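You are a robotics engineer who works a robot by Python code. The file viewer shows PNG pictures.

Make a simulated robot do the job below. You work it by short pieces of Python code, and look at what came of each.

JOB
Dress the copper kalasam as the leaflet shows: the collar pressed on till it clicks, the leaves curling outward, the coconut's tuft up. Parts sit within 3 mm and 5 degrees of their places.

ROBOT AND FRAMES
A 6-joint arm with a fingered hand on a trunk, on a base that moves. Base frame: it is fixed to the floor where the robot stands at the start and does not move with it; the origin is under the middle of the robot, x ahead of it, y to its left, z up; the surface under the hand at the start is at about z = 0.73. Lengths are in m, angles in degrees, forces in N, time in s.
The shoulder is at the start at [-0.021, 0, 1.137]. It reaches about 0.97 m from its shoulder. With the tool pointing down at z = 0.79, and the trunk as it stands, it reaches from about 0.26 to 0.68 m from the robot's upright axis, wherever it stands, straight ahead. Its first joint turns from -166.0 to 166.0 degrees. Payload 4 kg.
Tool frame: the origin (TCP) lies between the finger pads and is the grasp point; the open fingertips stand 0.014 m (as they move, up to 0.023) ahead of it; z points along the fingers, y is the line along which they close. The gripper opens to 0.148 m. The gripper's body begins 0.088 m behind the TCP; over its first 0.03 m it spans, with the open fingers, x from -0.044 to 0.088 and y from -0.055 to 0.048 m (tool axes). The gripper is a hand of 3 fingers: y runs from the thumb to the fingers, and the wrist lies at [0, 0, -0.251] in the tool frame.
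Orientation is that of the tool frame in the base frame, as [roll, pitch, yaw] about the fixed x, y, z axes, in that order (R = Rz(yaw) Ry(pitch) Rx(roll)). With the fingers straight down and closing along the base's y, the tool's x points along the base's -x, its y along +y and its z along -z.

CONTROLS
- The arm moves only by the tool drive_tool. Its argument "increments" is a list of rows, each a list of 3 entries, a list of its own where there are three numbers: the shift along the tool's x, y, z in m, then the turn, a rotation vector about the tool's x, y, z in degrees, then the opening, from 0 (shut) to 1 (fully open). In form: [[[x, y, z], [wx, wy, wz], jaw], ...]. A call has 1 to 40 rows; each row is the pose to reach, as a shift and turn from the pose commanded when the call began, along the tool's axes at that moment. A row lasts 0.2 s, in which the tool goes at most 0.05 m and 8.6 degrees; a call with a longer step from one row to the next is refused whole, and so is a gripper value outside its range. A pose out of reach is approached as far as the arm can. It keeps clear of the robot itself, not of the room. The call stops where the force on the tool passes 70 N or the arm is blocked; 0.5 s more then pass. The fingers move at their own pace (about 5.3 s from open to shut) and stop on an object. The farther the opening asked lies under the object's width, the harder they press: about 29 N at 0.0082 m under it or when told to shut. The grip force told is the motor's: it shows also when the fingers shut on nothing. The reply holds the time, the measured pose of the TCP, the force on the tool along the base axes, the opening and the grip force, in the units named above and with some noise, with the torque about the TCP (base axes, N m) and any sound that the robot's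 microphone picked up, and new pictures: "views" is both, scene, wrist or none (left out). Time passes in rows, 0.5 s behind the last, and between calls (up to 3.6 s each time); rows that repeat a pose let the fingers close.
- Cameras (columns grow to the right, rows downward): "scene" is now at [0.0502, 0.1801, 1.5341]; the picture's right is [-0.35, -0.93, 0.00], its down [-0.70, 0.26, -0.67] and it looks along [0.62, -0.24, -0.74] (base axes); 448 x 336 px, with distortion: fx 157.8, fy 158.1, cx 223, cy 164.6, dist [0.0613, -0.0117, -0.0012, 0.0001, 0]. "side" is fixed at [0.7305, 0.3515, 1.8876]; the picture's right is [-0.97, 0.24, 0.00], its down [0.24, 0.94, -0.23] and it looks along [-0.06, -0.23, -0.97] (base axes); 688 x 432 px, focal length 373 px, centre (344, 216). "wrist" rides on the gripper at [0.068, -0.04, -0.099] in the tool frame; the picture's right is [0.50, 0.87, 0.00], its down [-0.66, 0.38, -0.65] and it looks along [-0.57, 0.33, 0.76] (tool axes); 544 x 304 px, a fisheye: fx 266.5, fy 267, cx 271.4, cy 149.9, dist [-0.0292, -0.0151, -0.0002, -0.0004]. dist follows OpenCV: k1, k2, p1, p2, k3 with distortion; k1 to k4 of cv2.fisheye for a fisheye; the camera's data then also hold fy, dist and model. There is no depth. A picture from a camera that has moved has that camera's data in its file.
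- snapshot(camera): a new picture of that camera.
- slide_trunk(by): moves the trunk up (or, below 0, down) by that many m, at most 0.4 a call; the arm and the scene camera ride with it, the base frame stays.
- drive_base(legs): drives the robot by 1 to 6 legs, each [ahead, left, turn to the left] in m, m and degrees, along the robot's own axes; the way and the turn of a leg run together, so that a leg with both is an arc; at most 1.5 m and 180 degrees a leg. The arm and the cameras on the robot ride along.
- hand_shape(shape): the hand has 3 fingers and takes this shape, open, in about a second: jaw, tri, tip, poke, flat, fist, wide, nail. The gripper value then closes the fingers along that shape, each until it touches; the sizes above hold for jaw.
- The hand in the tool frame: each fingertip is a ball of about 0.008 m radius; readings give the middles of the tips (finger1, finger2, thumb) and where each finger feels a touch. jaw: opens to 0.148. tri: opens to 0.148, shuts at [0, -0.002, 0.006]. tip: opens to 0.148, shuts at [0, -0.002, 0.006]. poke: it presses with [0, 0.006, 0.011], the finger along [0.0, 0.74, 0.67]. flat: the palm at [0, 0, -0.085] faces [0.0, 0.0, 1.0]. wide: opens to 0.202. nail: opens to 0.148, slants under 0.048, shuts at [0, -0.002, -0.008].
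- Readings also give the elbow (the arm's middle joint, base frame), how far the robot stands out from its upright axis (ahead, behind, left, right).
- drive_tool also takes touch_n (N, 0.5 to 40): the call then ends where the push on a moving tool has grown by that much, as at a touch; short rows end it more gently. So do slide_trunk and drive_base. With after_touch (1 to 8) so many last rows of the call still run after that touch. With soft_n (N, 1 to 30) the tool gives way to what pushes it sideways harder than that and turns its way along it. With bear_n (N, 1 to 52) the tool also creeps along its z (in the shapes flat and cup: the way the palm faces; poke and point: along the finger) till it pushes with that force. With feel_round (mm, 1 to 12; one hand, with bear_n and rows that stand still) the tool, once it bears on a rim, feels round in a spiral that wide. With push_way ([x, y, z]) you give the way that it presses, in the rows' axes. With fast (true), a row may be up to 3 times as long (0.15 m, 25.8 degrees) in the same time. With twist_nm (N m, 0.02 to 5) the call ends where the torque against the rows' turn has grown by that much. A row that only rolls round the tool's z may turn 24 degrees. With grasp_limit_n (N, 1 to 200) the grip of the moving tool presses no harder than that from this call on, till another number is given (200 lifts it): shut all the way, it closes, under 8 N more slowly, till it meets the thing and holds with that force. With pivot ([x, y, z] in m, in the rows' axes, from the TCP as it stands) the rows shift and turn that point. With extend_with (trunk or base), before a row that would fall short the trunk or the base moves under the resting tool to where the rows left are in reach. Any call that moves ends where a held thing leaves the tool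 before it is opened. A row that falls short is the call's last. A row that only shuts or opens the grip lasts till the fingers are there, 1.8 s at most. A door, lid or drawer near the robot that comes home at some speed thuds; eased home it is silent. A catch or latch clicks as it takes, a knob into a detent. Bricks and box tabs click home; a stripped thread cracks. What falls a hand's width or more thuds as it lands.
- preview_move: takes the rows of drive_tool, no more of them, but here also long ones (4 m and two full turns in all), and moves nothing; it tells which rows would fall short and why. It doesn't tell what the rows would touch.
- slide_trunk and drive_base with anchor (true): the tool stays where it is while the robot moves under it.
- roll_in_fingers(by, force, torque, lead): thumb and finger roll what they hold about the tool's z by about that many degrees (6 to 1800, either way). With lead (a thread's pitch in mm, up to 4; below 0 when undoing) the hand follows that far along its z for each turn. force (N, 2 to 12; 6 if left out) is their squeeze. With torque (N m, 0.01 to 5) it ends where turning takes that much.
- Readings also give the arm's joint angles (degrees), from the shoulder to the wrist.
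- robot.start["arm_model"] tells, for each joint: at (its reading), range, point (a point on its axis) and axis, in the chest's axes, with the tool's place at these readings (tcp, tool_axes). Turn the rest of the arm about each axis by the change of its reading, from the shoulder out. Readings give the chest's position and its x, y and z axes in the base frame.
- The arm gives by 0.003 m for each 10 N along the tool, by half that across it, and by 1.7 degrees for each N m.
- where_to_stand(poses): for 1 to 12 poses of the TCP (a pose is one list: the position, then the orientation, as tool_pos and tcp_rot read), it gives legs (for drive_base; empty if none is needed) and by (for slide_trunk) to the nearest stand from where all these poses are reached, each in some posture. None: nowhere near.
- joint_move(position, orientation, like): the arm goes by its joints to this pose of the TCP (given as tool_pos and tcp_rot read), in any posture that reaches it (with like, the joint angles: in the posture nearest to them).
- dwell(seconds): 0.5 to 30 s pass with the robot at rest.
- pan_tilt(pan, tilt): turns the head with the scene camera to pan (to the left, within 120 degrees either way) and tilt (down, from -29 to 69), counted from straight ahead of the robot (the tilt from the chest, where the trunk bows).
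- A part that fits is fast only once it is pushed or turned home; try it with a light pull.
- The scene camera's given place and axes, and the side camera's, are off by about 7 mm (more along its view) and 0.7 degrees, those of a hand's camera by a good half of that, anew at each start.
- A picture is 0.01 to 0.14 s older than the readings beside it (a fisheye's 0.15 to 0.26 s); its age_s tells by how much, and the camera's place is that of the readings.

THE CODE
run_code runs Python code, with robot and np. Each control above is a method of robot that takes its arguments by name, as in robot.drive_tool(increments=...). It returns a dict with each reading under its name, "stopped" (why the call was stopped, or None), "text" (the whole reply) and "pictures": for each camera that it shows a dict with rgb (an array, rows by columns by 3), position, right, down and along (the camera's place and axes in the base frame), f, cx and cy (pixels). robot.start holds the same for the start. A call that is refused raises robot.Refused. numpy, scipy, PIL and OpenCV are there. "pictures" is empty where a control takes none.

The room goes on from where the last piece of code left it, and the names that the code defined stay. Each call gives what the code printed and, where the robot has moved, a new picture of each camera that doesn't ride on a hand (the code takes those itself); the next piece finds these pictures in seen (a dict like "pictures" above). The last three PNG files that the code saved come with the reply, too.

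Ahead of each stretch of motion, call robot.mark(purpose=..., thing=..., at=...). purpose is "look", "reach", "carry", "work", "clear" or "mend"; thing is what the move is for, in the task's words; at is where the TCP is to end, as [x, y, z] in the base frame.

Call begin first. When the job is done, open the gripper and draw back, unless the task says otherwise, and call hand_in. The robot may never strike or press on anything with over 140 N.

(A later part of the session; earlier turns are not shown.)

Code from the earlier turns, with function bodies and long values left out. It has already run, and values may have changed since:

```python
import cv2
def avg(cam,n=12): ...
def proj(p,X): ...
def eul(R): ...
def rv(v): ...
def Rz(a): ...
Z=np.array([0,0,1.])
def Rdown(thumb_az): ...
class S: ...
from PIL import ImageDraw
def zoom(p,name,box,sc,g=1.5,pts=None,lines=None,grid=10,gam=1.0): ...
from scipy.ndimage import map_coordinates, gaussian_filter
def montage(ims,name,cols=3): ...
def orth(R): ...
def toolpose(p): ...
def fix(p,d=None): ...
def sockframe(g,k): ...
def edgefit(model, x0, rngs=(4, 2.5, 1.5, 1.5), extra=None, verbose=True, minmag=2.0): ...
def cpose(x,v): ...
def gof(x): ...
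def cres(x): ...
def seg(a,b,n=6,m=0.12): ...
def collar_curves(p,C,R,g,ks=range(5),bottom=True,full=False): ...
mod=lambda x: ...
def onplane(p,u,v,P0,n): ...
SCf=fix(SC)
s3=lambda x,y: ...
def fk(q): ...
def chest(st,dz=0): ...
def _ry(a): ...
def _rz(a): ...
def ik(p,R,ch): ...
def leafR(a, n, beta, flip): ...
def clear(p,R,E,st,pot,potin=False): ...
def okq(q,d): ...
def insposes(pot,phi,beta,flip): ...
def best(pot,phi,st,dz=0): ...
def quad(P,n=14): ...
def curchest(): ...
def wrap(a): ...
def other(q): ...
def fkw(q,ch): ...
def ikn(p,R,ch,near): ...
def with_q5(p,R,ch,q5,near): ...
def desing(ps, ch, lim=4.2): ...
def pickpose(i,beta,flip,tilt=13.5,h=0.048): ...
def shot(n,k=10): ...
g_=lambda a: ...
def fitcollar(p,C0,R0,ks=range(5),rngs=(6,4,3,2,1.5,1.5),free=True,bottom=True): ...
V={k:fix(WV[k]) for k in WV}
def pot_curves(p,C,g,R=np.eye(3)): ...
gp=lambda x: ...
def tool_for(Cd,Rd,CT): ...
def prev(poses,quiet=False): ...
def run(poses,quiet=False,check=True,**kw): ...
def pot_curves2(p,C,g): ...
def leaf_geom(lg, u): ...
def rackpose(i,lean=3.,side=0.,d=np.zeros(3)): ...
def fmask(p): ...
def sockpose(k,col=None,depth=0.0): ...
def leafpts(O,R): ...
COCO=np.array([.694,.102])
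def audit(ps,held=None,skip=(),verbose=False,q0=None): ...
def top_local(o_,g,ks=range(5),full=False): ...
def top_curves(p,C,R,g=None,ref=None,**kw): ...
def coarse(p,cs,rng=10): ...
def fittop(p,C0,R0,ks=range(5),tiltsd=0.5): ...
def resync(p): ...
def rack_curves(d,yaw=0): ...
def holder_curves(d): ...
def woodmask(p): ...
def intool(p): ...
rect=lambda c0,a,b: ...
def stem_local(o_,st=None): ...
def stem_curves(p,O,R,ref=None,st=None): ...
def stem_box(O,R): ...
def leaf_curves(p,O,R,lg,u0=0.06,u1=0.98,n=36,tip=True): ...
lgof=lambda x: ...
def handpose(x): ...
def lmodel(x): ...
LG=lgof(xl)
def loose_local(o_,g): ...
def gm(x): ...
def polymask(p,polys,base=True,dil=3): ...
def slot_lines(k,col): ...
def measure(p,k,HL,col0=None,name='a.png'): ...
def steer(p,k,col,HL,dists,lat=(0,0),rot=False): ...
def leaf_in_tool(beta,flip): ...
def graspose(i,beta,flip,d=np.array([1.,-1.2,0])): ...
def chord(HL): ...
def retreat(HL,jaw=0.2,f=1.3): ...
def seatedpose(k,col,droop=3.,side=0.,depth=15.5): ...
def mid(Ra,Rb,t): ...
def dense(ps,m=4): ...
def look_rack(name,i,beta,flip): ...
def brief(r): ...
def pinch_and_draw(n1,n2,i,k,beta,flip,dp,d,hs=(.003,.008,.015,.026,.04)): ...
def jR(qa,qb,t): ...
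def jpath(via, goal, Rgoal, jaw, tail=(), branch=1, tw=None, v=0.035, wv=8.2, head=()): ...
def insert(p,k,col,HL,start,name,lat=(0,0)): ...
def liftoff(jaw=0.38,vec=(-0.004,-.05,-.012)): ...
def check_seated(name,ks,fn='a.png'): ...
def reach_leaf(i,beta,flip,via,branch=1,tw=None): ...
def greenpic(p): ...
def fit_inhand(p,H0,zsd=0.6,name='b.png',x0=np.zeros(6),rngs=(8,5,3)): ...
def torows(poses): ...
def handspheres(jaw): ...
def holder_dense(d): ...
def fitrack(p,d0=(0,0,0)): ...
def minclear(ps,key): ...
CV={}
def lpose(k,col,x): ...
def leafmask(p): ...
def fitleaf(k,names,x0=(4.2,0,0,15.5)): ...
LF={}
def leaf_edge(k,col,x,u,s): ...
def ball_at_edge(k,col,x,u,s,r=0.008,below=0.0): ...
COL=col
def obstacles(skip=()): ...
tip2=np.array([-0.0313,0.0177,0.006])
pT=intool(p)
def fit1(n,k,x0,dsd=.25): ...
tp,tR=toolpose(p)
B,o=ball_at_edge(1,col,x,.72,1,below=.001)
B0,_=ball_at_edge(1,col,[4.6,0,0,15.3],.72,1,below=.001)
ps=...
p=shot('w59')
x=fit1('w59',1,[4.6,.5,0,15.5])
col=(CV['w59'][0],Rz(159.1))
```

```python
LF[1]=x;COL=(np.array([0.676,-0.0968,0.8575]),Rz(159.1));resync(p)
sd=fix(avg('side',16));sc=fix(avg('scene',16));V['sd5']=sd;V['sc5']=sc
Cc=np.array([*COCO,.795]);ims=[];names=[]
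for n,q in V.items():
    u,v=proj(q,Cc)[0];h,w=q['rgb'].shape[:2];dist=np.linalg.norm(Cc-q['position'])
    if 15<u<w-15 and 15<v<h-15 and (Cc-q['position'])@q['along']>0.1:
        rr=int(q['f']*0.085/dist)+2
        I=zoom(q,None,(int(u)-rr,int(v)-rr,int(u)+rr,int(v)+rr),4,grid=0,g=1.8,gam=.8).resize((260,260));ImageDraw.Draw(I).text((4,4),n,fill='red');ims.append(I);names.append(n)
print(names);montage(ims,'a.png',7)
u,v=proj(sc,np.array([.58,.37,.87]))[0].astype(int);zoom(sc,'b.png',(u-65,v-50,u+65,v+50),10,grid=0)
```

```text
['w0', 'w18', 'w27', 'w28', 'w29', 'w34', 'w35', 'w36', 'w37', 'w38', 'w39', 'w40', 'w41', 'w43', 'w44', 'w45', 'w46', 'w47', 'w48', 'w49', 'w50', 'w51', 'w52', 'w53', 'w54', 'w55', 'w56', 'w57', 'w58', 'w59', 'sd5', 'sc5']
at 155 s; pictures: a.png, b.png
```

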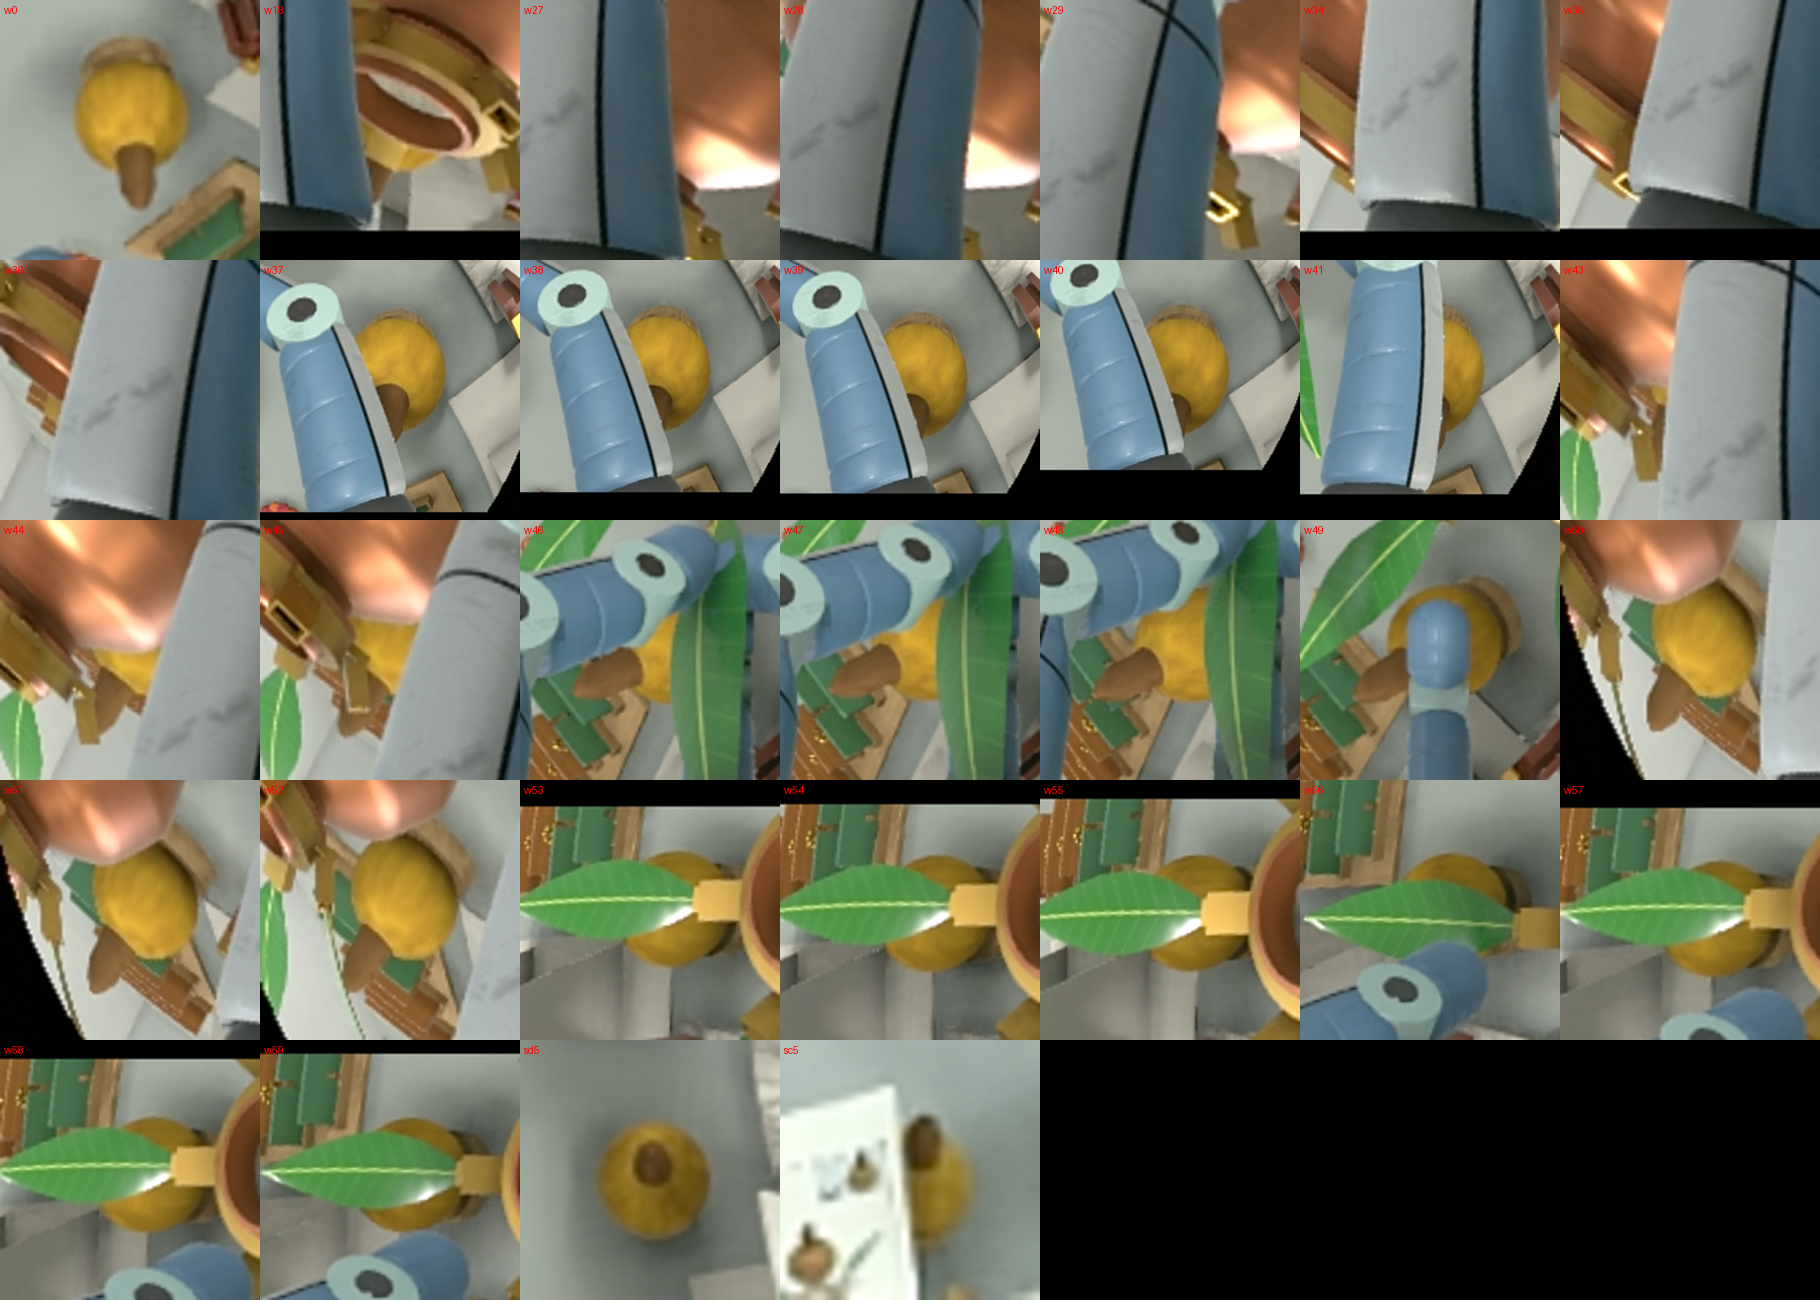

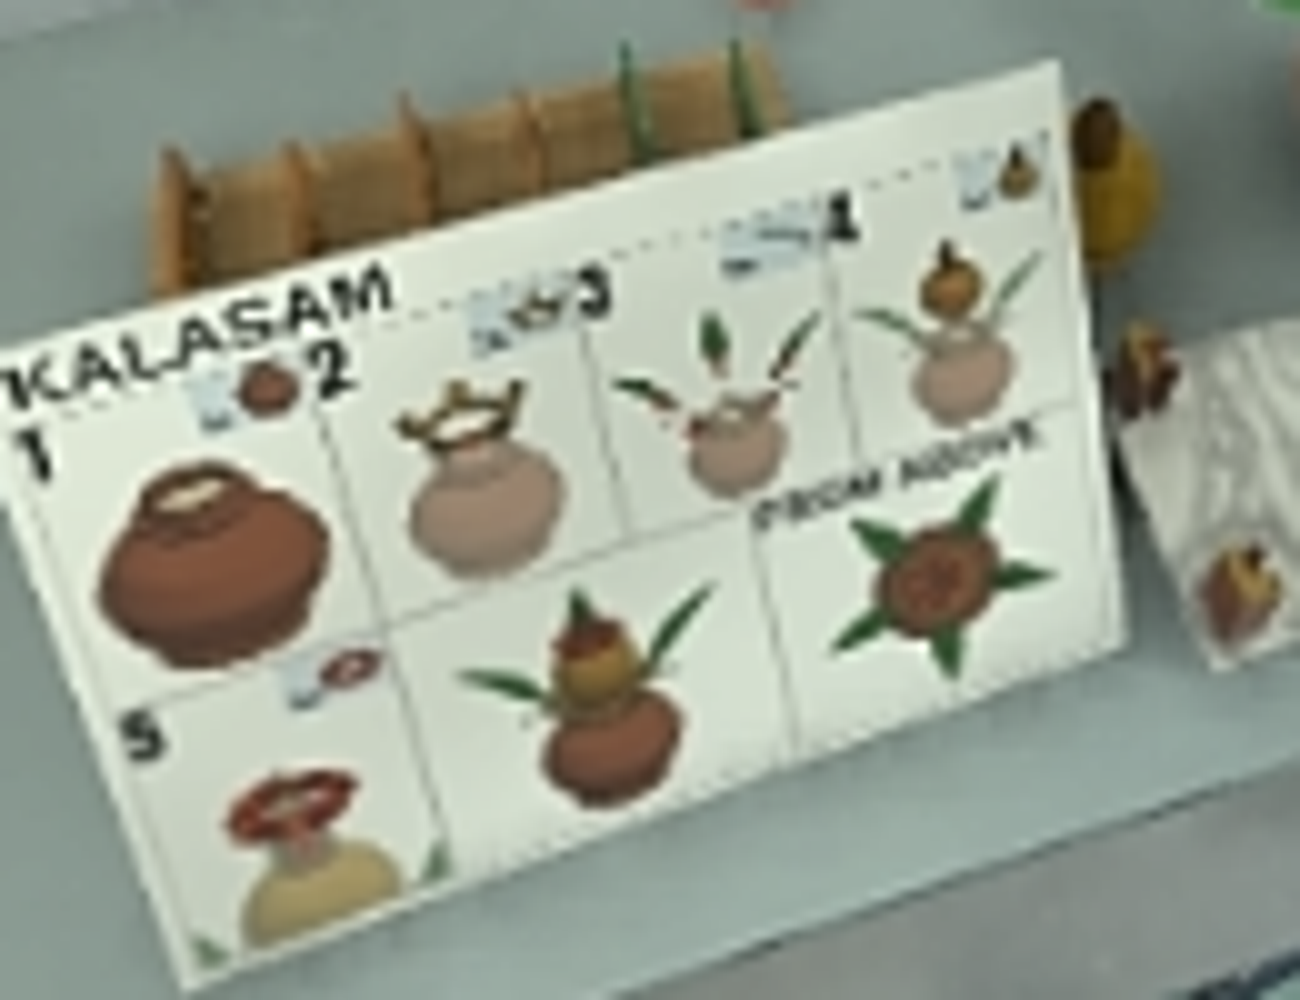

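```python
def ell_outline(p,C,R,a,c,n=60,ref=None):
    M=R@np.diag([a,a,c])*1e-3;o=np.linalg.solve(M,p['position']-C);d=np.linalg.norm(o);w=o/d
    e1=np.cross([0,0,1.],w);e1/=np.linalg.norm(e1);e2=np.cross(w,e1);t=np.linspace(0,2*np.pi,n)+np.pi/2
    U=w/d+np.sqrt(1-1/d**2)*(np.outer(np.cos(t),e1)+np.outer(np.sin(t),e2));return C+U@M.T
def coco_curves(p,C,R,g,n=60):
    b=ell_outline(p,C,R,g[0],g[1],n);t=ell_outline(p,C+R[:,2]*g[2]*1e-3,R,g[3],g[4],41)
    return [b[4:-4],np.vstack([t[30:-1],t[:11]])]
def cocomask(p):
    raw=p['raw'];fmask(p);a=gaussian_filter(raw['rgb'],(.7,.7,0));g=(a[...,1]>a[...,0]*1.2)&(a[...,1]>a[...,2]*1.45)
    y=(a[...,0]>a[...,2]*1.7)&(a[...,0]>a[...,1]*1.1)
    raw['mask']=raw['mask']|(cv2.dilate(g.astype(np.uint8),np.ones((5,5),np.uint8))>0)|~(cv2.dilate(y.astype(np.uint8),np.ones((9,9),np.uint8))>0)
V['SC0']=SCf
ns=['w0','w37','w46','w48','w49','w50','w52','w57','w59','sd5','SC0']
for n in ns: cocomask(V[n])
def cm(x): return [(V[n],coco_curves(V[n],(x[:3]+x[10+3*j:13+3*j])*1e-3,rv([x[3],x[4],0]),x[5:10])) for j,n in enumerate(ns)]
x=np.r_[694,102,788,0,0,37.5,43,49,11.5,22,np.zeros(3*len(ns))]
for j,n in enumerate(ns): x[10+3*j:13+3*j]=coarse(V[n],cm(x)[j][1],4)*1e3
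x=edgefit(cm,x,rngs=(4,3,2,1.5,1.5),extra=lambda x:x[10:]/2.);CG=x[5:10];xc=x
ims=[]
for (q,cs),n in zip(cm(x),ns):
    u,v=proj(q,Cc)[0];rr=int(q['f']*0.08/np.linalg.norm(Cc-q['position']))+2;s_=max(2,int(225/rr))
    I=zoom(q,None,(int(u)-rr,int(v)-rr,int(u)+rr,int(v)+rr),s_,grid=0,g=1.8,gam=.8,lines=cs).resize((440,440));ImageDraw.Draw(I).text((4,4),n,fill='red');ims.append(I)
montage(ims,'a.png',4)
```

```text
fit [693.93 103.24 778.71   0.11   0.06  39.6   39.24  52.7   12.24  27.86
  11.72   8.36 -10.95   1.25  -0.23  -7.76  -0.33  -0.09  -0.07  -0.45
   0.72  -0.72   0.82   0.23   2.5    0.02  -0.04  -0.09  -0.47  -1.49
   1.1   -4.45  -3.27  -2.27  -0.84   0.8    0.57   0.16   0.46  -0.02
   0.6   -0.24   0.31] sd [0.93 1.06 1.22 0.33 0.23 0.17 0.31 2.78 0.27 3.   2.12 1.63 2.35 0.89
 0.98 1.45 1.23 1.59 1.29 1.03 1.42 1.21 0.88 1.07 1.22 1.01 1.57 1.11
 1.1  1.9  1.17 0.91 1.86 1.64 0.9  1.38 1.25 0.95 1.24 1.9  1.68 1.17
 1.68] n [71, 37, 10, 21, 53, 48, 50, 38, 32, 73, 68] med px 0.18
at 155 s; pictures: a.png
```

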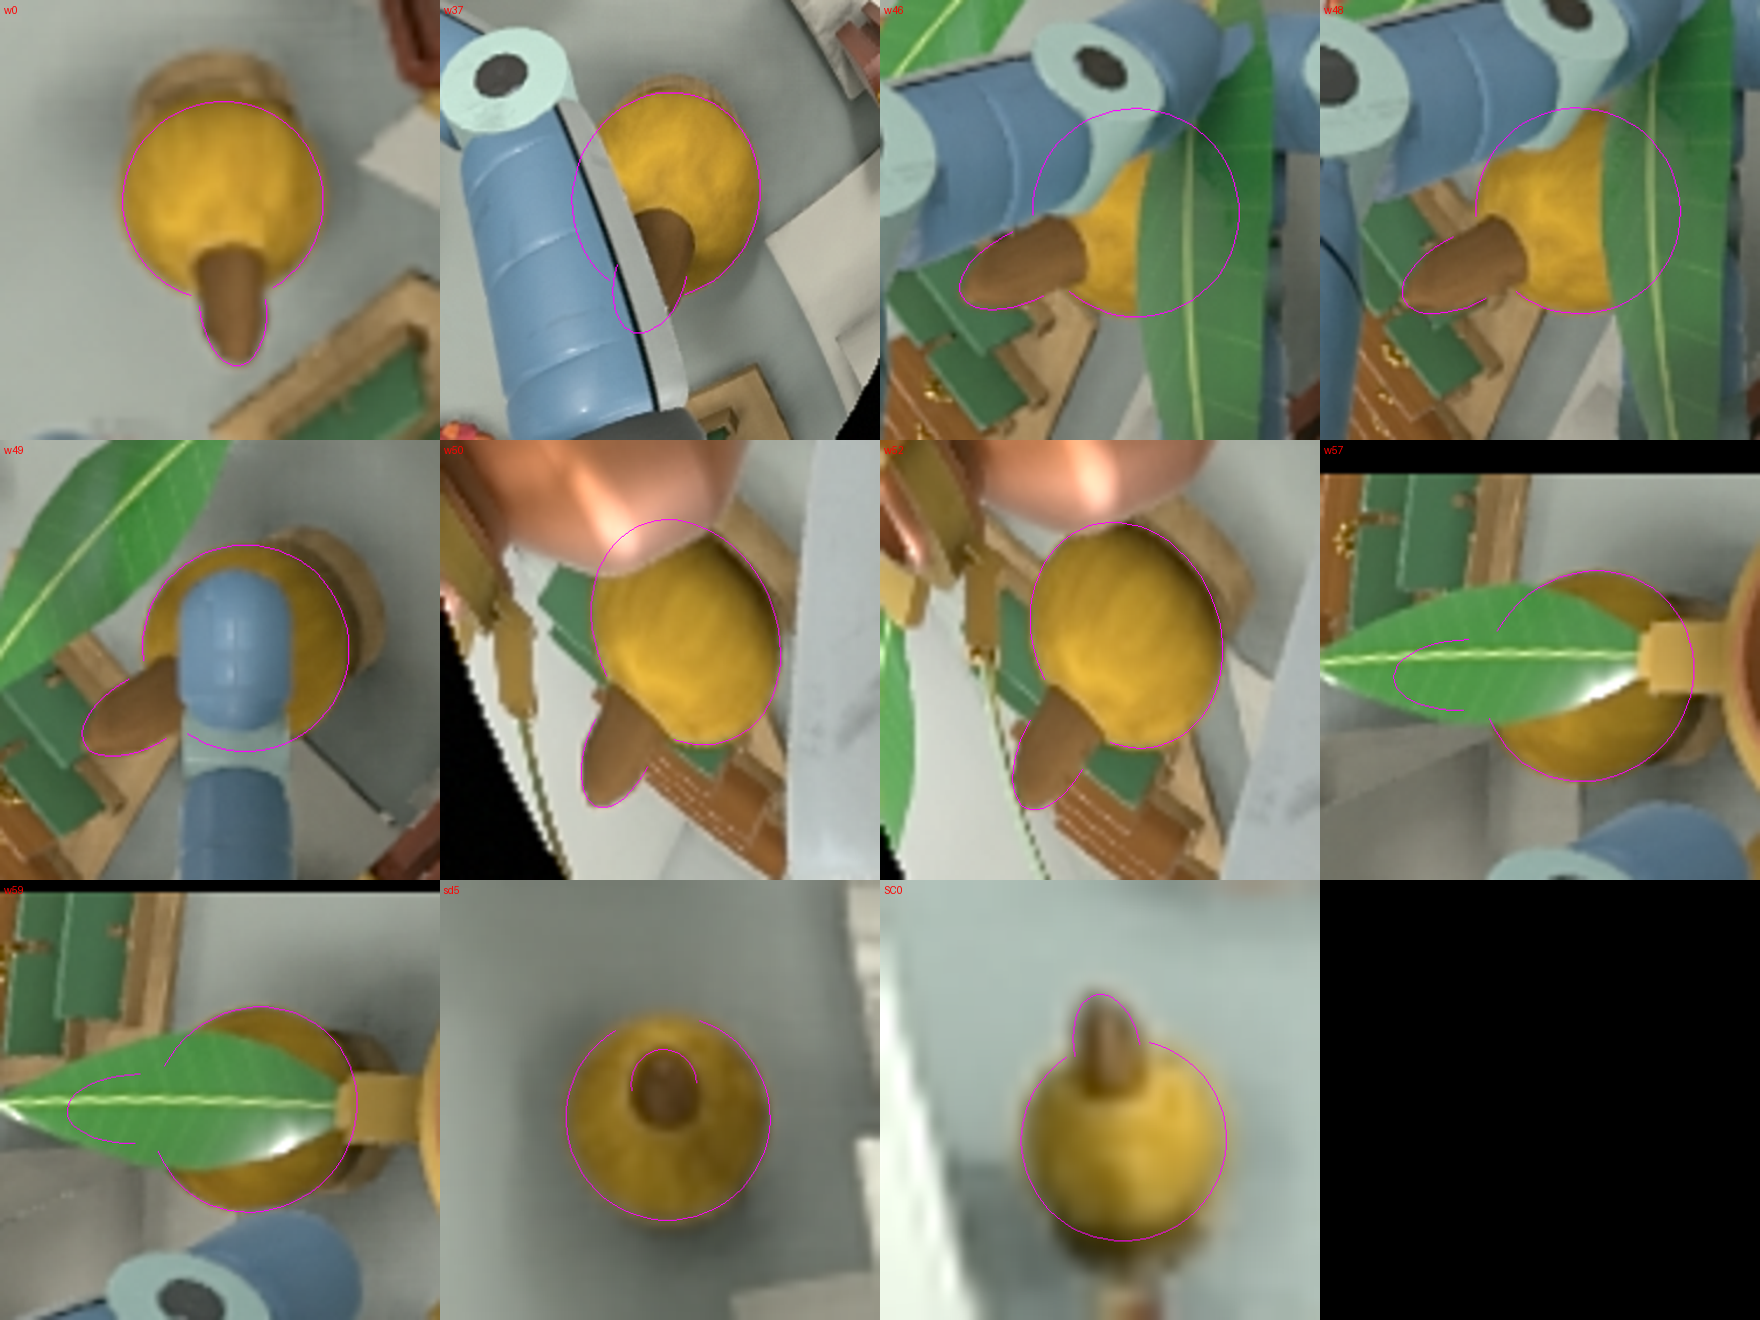

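```python
CC=np.array([0.694,0.103,0.778]);CG=np.array([39.5,39.5,52.7,12.2,27.8])
def tips(jaw): r=0.008+0.074*jaw;return {'th':np.array([0,-r,.006]),'f1':np.array([r*.866,r*.5,.006]),'f2':np.array([-r*.866,r*.5,.006])}
B,o=ball_at_edge(4,COL,LF[4],.72,1,below=0);print(B,o)
JC=0.66
for th in (81,70,95):
  for tilt in (0,6):
    Rc=rv([tilt*.5,tilt,0])@Rdown(th);print('thumb',th,'tilt',tilt)
    for f in('f1','f2'):
        P1=B+o*.005-Rc@tips(JC)[f];loc=lambda X:(np.atleast_2d(X)-P1)@Rc
        print(' ',f,P1,'collar px',proj(pT,loc(COL[0])).round(0),'mouth',proj(pT,loc(sockpose(4)[0])).round(0),'tip',proj(pT,loc(leaf_edge(4,COL,LF[4],1.,0)[0])).round(0),'finger',proj(pT,tips(JC)[f]).round(0))
    Pg=CC-Rc@[0,0,.004]
    audit([(Pg+Z*h,Rc,JC) for h in np.linspace(.14,0,15)])
montage([zoom(sd,None,(300,0,470,140),5,grid=20),zoom(sc,None,(290,100,400,200),7,grid=20)],'a.png',2)
```

```text
[0.7031 0.0113 0.9076] [0.9828 0.1617 0.0897]
thumb 81 tilt 0
  f1 [0.6639 0.0479 0.9141] collar px [[434. 135.]] mouth [[397. 117.]] tip [[317. 108.]] finger [[377.  79.]]
  f2 [0.7611 0.0325 0.9141] collar px [[360. 203.]] mouth [[317. 198.]] tip [[222. 225.]] finger [[267. 204.]]
rows 15 max step [47. 22.  0. 28. 43. 38. 43.] min [15. 25.  0. 86.  3. 18. 38.] max [ 62.  47.   0. 114.  46.  73.  81.] end [ 15.  43.   0. 112.   6.  18.  79.]
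close: [('hand', 'coco', -2, 14), ('hand', 'S4', 18, 13), ('hand', 'posts', 29, 14), ('hand', 'leaflet', 30, 14), ('hand', 'table', 36, 14)]
thumb 81 tilt 6
  f1 [0.6649 0.0474 0.9205] collar px [[441. 134.]] mouth [[403. 114.]] tip [[314. 105.]] finger [[377.  79.]]
  f2 [0.7615 0.0323 0.9095] collar px [[365. 203.]] mouth [[322. 195.]] tip [[222. 222.]] finger [[267. 204.]]
rows 15 max step [46. 19.  0. 22. 42. 29. 42.] min [15. 28.  0. 86.  4. 29. 38.] max [ 62.  47.   0. 108.  46.  73.  80.] end [ 15.  45.   0. 106.   6.  29.  78.]
close: [('hand', 'coco', -1, 14), ('hand', 'S4', 13, 13), ('hand', 'table', 30, 14), ('hand', 'posts', 32, 14)]
thumb 70 tilt 0
  f1 [0.6715 0.0557 0.9141] collar px [[451. 118.]] mouth [[411. 107.]] tip [[321. 119.]] finger [[377.  79.]]
  f2 [0.764  0.022  0.9141] collar px [[376. 190.]] mouth [[328. 191.]] tip [[227. 230.]] finger [[267. 204.]]
rows 15 max step [47. 22.  0. 28. 43. 38. 54.] min [15. 25.  0. 86.  3. 18. 38.] max [ 62.  47.   0. 114.  46.  73.  92.] end [ 15.  43.   0. 112.   6.  18.  90.]
close: [('hand', 'coco', -2, 14), ('hand', 'S4', 18, 13), ('hand', 'posts', 19, 14), ('hand', 'leaflet', 30, 14), ('hand', 'table', 36, 14)]
thumb 70 tilt 6
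  f1 [0.6725 0.0552 0.9201] collar px [[457. 115.]] mouth [[416. 103.]] tip [[318. 116.]] finger [[377.  79.]]
  f2 [0.7644 0.0218 0.9087] collar px [[381. 189.]] mouth [[332. 188.]] tip [[227. 226.]] finger [[267. 204.]]
rows 15 max step [46. 19.  0. 22. 42. 29. 53.] min [15. 28.  0. 86.  4. 29. 38.] max [ 62.  47.   0. 108.  46.  73.  91.] end [ 15.  45.   0. 106.   6.  29.  89.]
close: [('hand', 'coco', -1, 14), ('hand', 'S4', 13, 13), ('hand', 'posts', 22, 14), ('hand', 'table', 30, 14)]
thumb 95 tilt 0
  f1 [0.6565 0.0362 0.9141] collar px [[409. 153.]] mouth [[379. 127.]] tip [[315.  93.]] finger [[377.  79.]]
  f2 [0.7546 0.0447 0.9141] collar px [[337. 216.]] mouth [[301. 204.]] tip [[218. 219.]] finger [[267. 204.]]
rows 15 max step [47. 22.  0. 28. 43. 38. 29.] min [15. 25.  0. 86.  3. 18. 38.] max [ 62.  47.   0. 114.  46.  73.  67.] end [ 15.  43.   0. 112.   6.  18.  65.]
close: [('hand', 'coco', -2, 14), ('hand', 'S4', 18, 13), ('hand', 'leaflet', 30, 14), ('hand', 'table', 36, 14)]
thumb 95 tilt 6
  f1 [0.6575 0.0357 0.9206] collar px [[416. 153.]] mouth [[385. 125.]] tip [[311.  90.]] finger [[377.  79.]]
  f2 [0.7551 0.0445 0.9108] collar px [[343. 216.]] mouth [[306. 203.]] tip [[218. 215.]] finger [[267. 204.]]
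rows 15 max step [46. 19.  0. 22. 42. 29. 28.] min [15. 28.  0. 86.  4. 29. 38.] max [ 62.  47.   0. 108.  46.  73.  66.] end [ 15.  45.   0. 106.   6.  29.  64.]
close: [('hand', 'coco', -1, 14), ('hand', 'S4', 13, 13), ('hand', 'table', 29, 14), ('hand', 'leaflet', 38, 0)]
at 155 s; pictures: a.png
```

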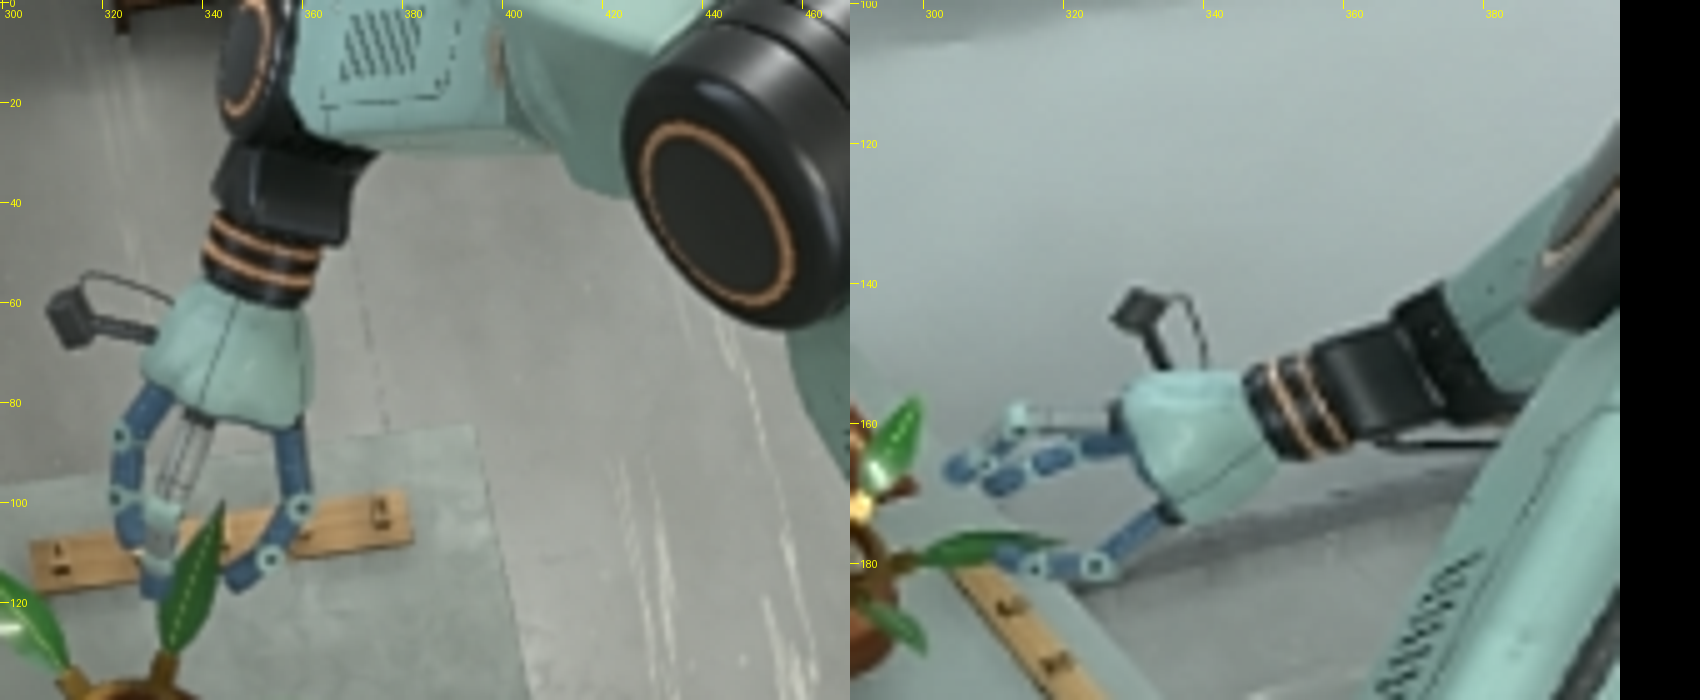

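```python
_ob2=obstacles
def obstacles(skip=()):
    O=_ob2(skip)
    if 'coco' in O: O['coco']=np.array([[*CC,.0395],[*(CC+Z*.045),.0125],[*(CC+Z*.06),.0115],[*(CC+Z*.073),.0075]])
    return O
JC=0.68;Rc=rv([0,4,0])@Rdown(84)
P1=B+o*.007-Rc@tips(JC)['f2'];print(P1)
ps=jpath([np.array([0.66,-0.115,0.962]),np.array([0.735,-0.015,0.962])],P1+[.003,-.004,.025],Rc,JC,tail=[(P1,Rc,JC)],tw=[0,.22,.72,1]);audit(dense(ps));print(len(ps));prev(ps)
for a in ps: print(a[0],eul(a[1]).round(0),round(a[2],2),[round(minclear([a],'S%d'%k_)*1e3) for k_ in range(5)])
```

```text
[0.7636 0.0362 0.9105]
rows 40 max step [1. 1. 0. 1. 2. 1. 1.] min [19. 36.  0. 85.  1. 49. 38.] max [62. 47.  0. 91. 46. 73. 76.] end [19. 38.  0. 91.  1. 49. 76.]
close: [('hand', 'S4', 6, 39), ('hand', 'S1', 21, 0), ('hand', 'S3', 29, 25)]
10
every row is in reach
[ 0.6371 -0.1488  0.9459] [-140.    0.  -35.] 0.4 [60, 29, 54, 118, 118]
[ 0.6528 -0.1256  0.9578] [-145.    3.  -31.] 0.43 [58, 52, 53, 102, 107]
[ 0.6703 -0.1009  0.9619] [-150.    5.  -27.] 0.47 [61, 72, 58, 80, 91]
[ 0.6889 -0.0762  0.962 ] [-156.    7.  -24.] 0.5 [67, 90, 63, 61, 74]
[ 0.7077 -0.0516  0.962 ] [-161.    8.  -20.] 0.54 [75, 110, 79, 45, 64]
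[ 0.7262 -0.027   0.9619] [-167.    8.  -16.] 0.58 [88, 130, 103, 32, 57]
[ 0.7433 -0.0029  0.9581] [-172.    7.  -13.] 0.62 [103, 147, 128, 31, 46]
[0.7585 0.0197 0.9453] [-177.    5.   -8.] 0.66 [114, 157, 149, 42, 29]
[0.765  0.0342 0.9226] [180.   4.  -6.] 0.68 [115, 158, 149, 52, 12]
[0.7636 0.0362 0.9105] [180.   4.  -6.] 0.68 [111, 155, 146, 52, 6]
at 155 s; pictures: scene, side
```

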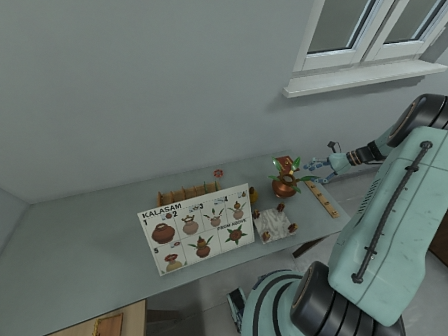

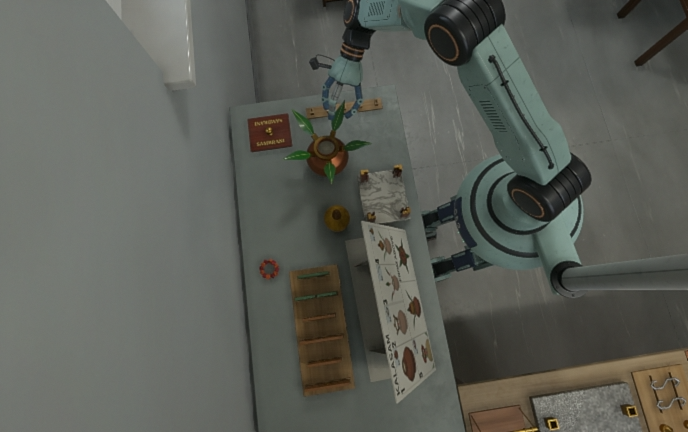

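```python
B0,_=ball_at_edge(4,COL,[4.6,0,0,15.3],.72,1)
robot.mark(purpose='mend',thing='leaf',at=list(map(float,B0-Rc@tips(JC)['f2'])))
brief(run(ps,quiet=True));p=shot('w60');fmask(p);CV['w60']=fittop(p,*COL)
def nudge_info(n,k,x0):
    p=V[n];x=fit1(n,k,x0);col=(CV[n][0],Rz(159.1));tp,tR=toolpose(p);t2=tp+tR@np.array(S.r['fingertips'][1])
    B,o=ball_at_edge(k,col,x,.72,1);B0,_=ball_at_edge(k,col,[4.6,0,0,15.3],.72,1)
    print('to contact',(B-t2)*1e3,'gap',(t2-B)@o*1e3,'to straight',(B0-t2)*1e3,'along normal',(t2-B0)@o*1e3)
    zoom(p,'a.png',(0,0,544,304),3,grid=20,g=2,gam=.8,lines=sum([leaf_curves(p,*lpose(k_,col,[4.6,0,0,15.5]),LG) for k_ in range(5)],[])+top_curves(p,*CV[n])+coco_curves(p,CC,np.eye(3),CG))
    return x,B0-t2,o
x,dv,o=nudge_info('w60',4,LF[4])
```

```text
meas-cmd mm [-2.4 -0.5 -4.6] rot [0.05 0.32 0.01]
{'t': 157.7, 'stopped': None, 'contact_force': [-0.9, 0.4, -0.5], 'grip_width': 0.0991, 'grip_force': 0.0, 'fingertips': [[0.0514, 0.0293, 0.0062], [-0.0505, 0.0291, 0.0067], [0.0008, -0.0577, 0.0058]], 'touch': None, 'heard': None, 'joint angles': [19.5, 37.8, 0.0, 91.8, 1.1, 47.8, 75.5]}
w60 tool [0.7628 0.0357 0.9054] [179.49     4.2682  -6.0218] -cmd [-0.8 -0.5 -5.1] [-0.06  0.3  -0.  ]
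fit [678.53 -94.89 858.16  -0.3    0.29  -0.16] sd [0.26 0.27 0.25 0.15 0.14 0.14] n [240] med px 0.17
fit [ 0.1   3.29  0.04 15.48] sd [0.19 0.61 0.28 0.49] n [37] med px 0.07
to contact [-3.7039  1.0551  5.2043] gap 3.003629418754808 to straight [-8.157   2.0178  6.2937] along normal 7.122480081188714
at 158 s; pictures: scene, side, a.png
```

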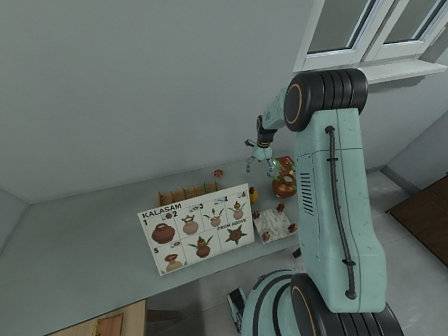

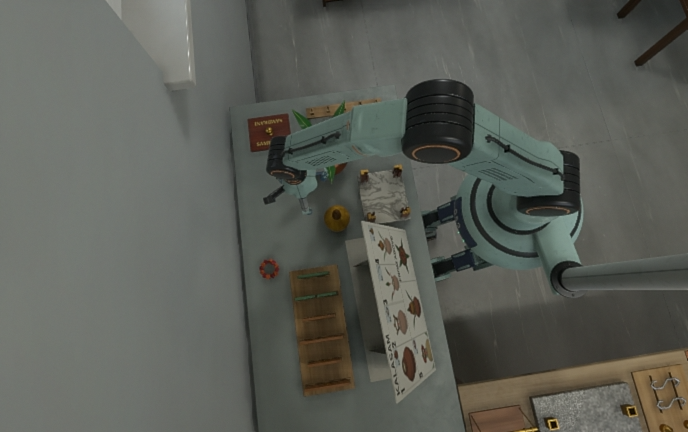

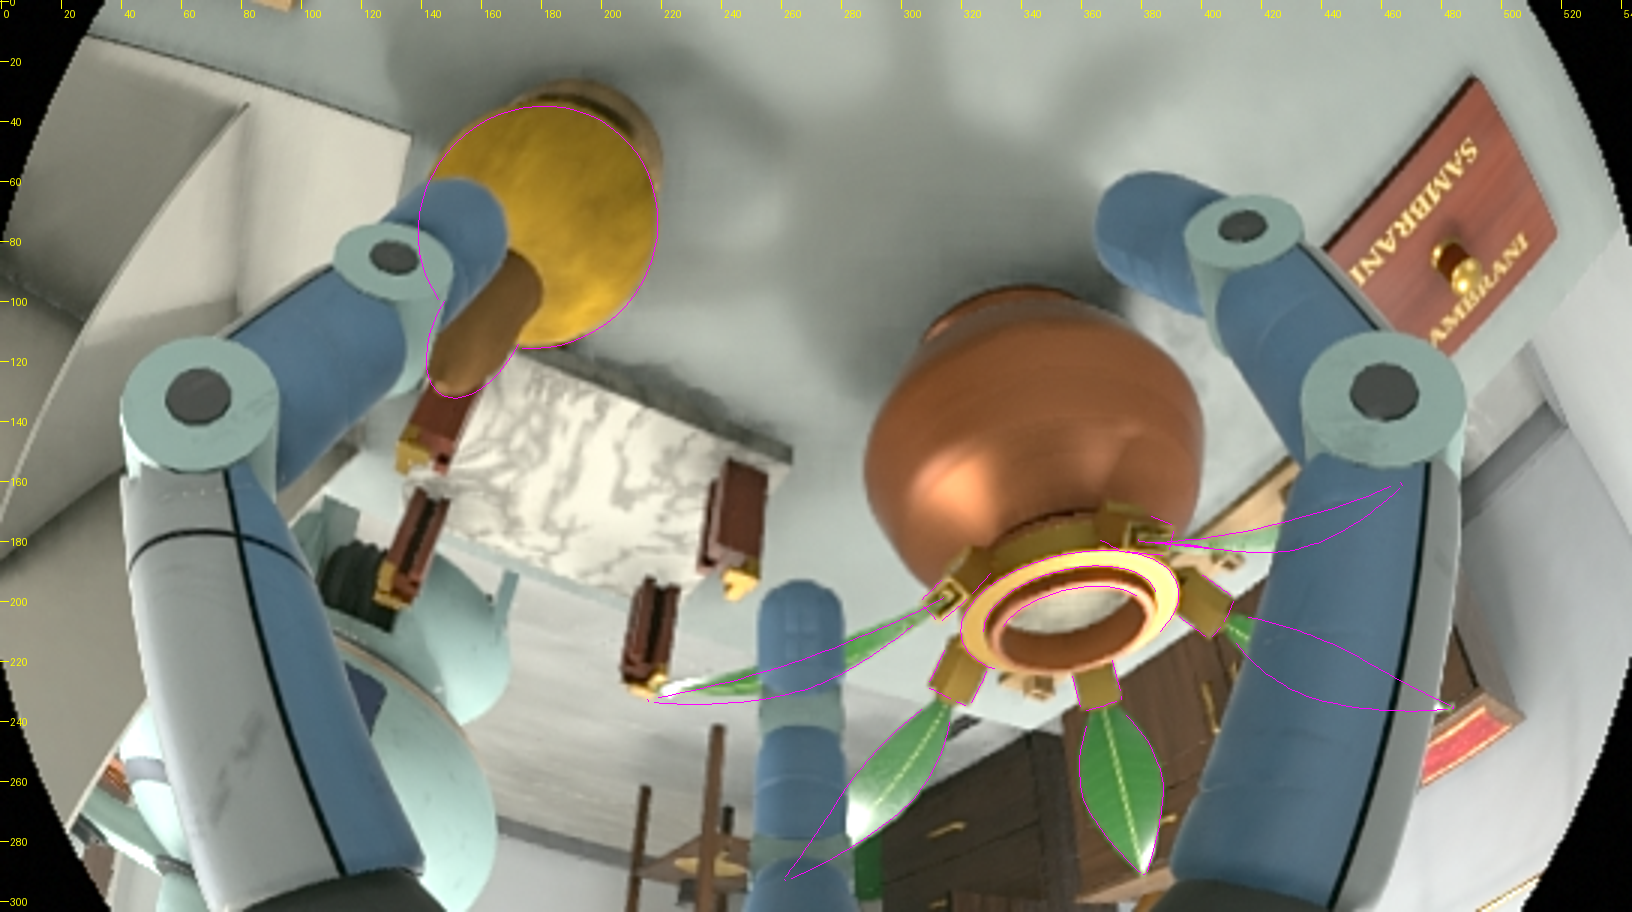

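```python
x60=x
ps=[(S.p+np.array([-6.5,.5,3.5])*1e-3*t,S.R,S.jaw) for t in(.25,.55,.82,1)]
brief(run(ps,quiet=True));p=shot('w61');fmask(p);CV['w61']=fittop(p,*COL)
x,dv,o=nudge_info('w61',4,[4.6,1,0,15.5])
def sideonly(n,k,xr):
    leafmask(V[n]);c_=(CV[n][0],Rz(159.1))
    return edgefit(lambda x:[(V[n],leaf_curves(V[n],*lpose(k,c_,[xr[0],x[0],xr[2],xr[3]]),LG,.1,.98,60))],[1.5],rngs=(4,3,2,1.5))
sideonly('w60',4,x60);sideonly('w61',4,x60)
def showk(ns,k,box,sc_=9):
    montage([zoom(V[n],None,box,sc_,grid=10,g=1.8,gam=.8,lines=leaf_curves(V[n],*lpose(k,(CV[n][0],Rz(159.1)),[4.7,0,0,15.5]),LG)) for n in ns],'a.png',1)
showk(['w60','w61'],4,(195,180,345,250))
```

```text
meas-cmd mm [-1.3 -0.4 -2.7] rot [-0.07  0.13 -0.08]
{'t': 158.8, 'stopped': None, 'contact_force': [-0.7, -0.1, 0.5], 'grip_width': 0.0991, 'grip_force': 0.1, 'fingertips': [[0.0514, 0.0293, 0.0062], [-0.0505, 0.0291, 0.0067], [0.0008, -0.0577, 0.0058]], 'touch': None, 'heard': None, 'joint angles': [19.8, 36.6, 0.0, 93.2, 1.2, 47.6, 75.2]}
w61 tool [0.7575 0.0355 0.9109] [179.4578   4.1845  -5.9337] -cmd [ 0.4 -1.2 -3.1] [-0.1   0.22  0.09]
fit [677.89 -95.95 858.36  -0.27   0.13   0.06] sd [0.26 0.27 0.26 0.16 0.15 0.15] n [233] med px 0.18
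fit [-0.01  2.79  0.08 15.62] sd [0.18 0.55 0.26 0.59] n [47] med px 0.1
to contact [0.2353 0.2466 0.0877] gap -0.2812344432267522 to straight [-3.5235  1.2311  1.037 ] along normal 3.1462853391028016
fit [3.23] sd [0.12] n [59] med px 0.08
fit [2.68] sd [0.11] n [68] med px 0.15
at 159 s; pictures: scene, side, a.png
```

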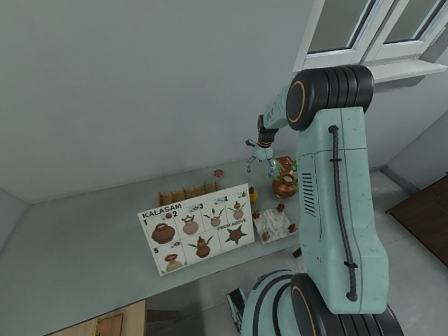

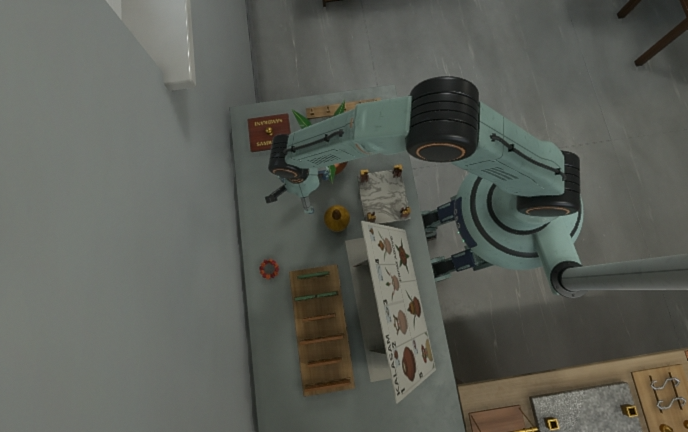

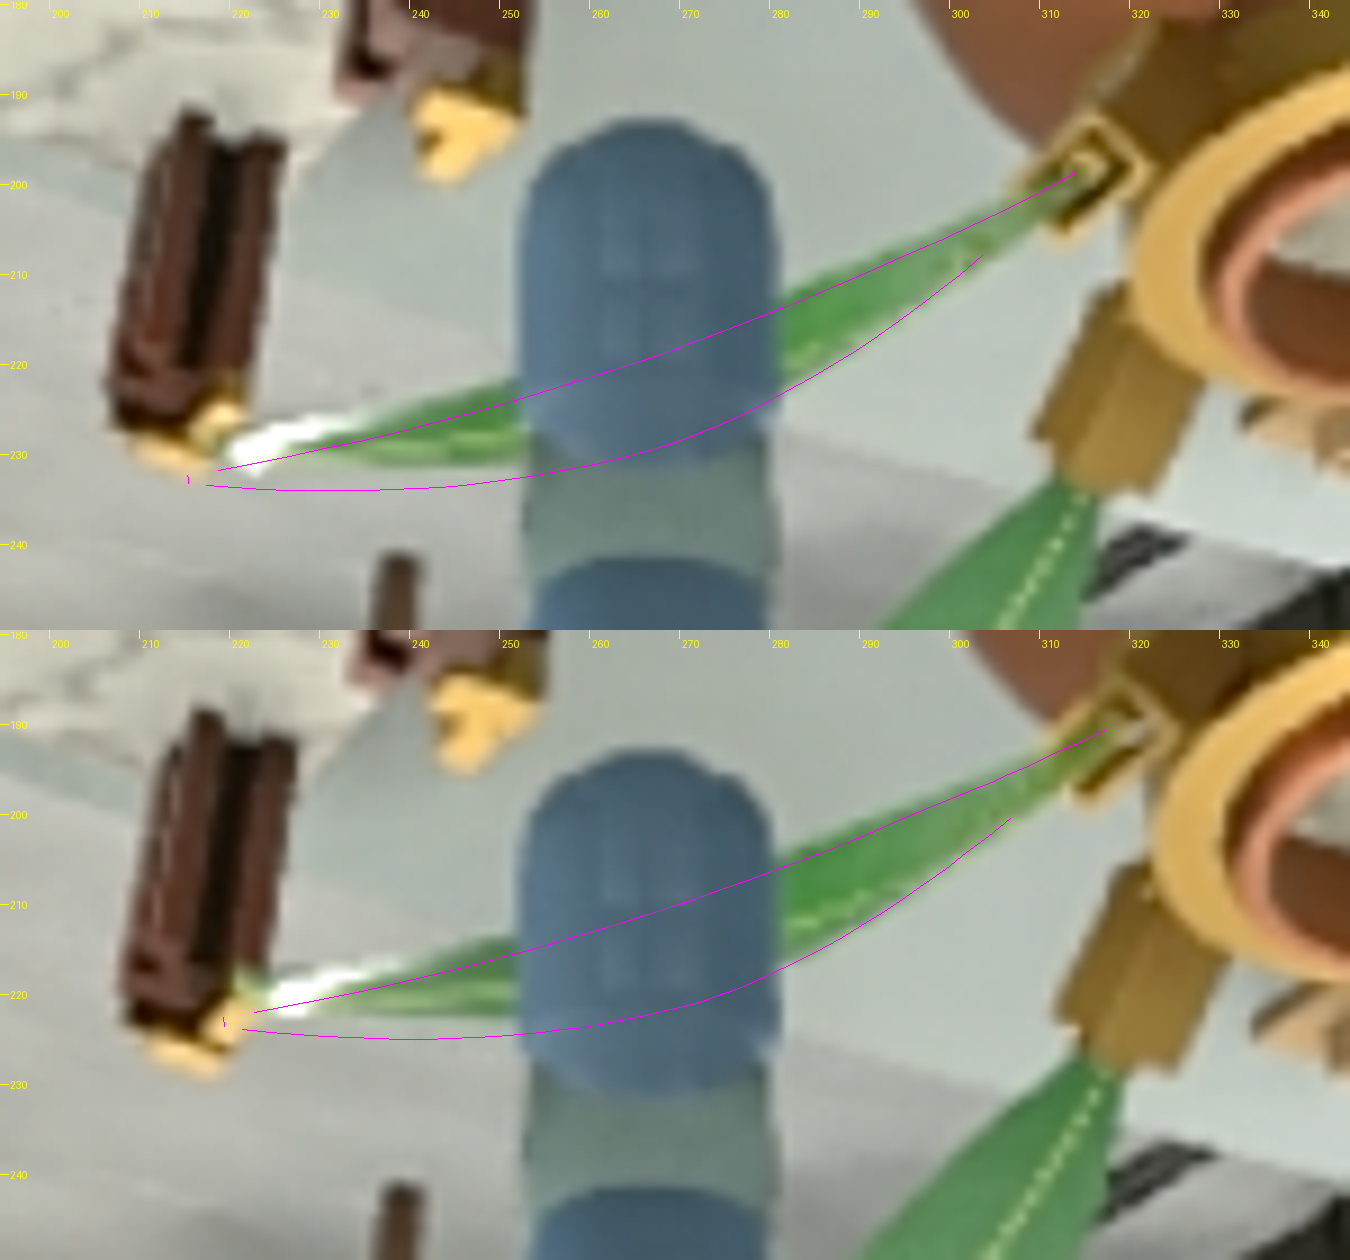

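```python
ps=[(S.p+np.array([-3.4,.5,0.0])*1e-3*t,S.R,S.jaw) for t in(.35,.75,1)]
brief(run(ps,quiet=True));p=shot('w62');fmask(p);CV['w62']=fittop(p,*COL)
x,dv,o=nudge_info('w62',4,[4.6,0.5,0,15.5]);sideonly('w62',4,x60);showk(['w61','w62'],4,(195,180,345,250))
```

```text
meas-cmd mm [-1.6 -1.5 -2.2] rot [-0.07  0.13 -0.08]
{'t': 159.8, 'stopped': None, 'contact_force': [-0.1, -0.8, 0.3], 'grip_width': 0.0991, 'grip_force': 0.0, 'fingertips': [[0.0514, 0.0293, 0.0062], [-0.0505, 0.0291, 0.0067], [0.0008, -0.0577, 0.0058]], 'touch': None, 'heard': None, 'joint angles': [19.9, 36.2, 0.0, 94.0, 1.2, 47.2, 75.1]}
w62 tool [0.7536 0.0357 0.9113] [179.5387   4.2703  -5.9355] -cmd [-0.1 -1.4 -2.7] [-0.01  0.3   0.08]
fit [677.81 -94.77 857.86  -0.27   0.23  -0.11] sd [0.26 0.25 0.25 0.16 0.15 0.13] n [222] med px 0.16
fit [-0.09  0.29  0.1  15.28] sd [0.18 0.56 0.26 0.43] n [45] med px 0.07
to contact [0.6945 2.0254 0.1769] gap -1.1008863338731072 to straight [0.3332 2.1462 0.1469] along normal -0.7700321365261393
fit [-0.4] sd [0.12] n [69] med px 0.17
at 160 s; pictures: scene, side, a.png
```

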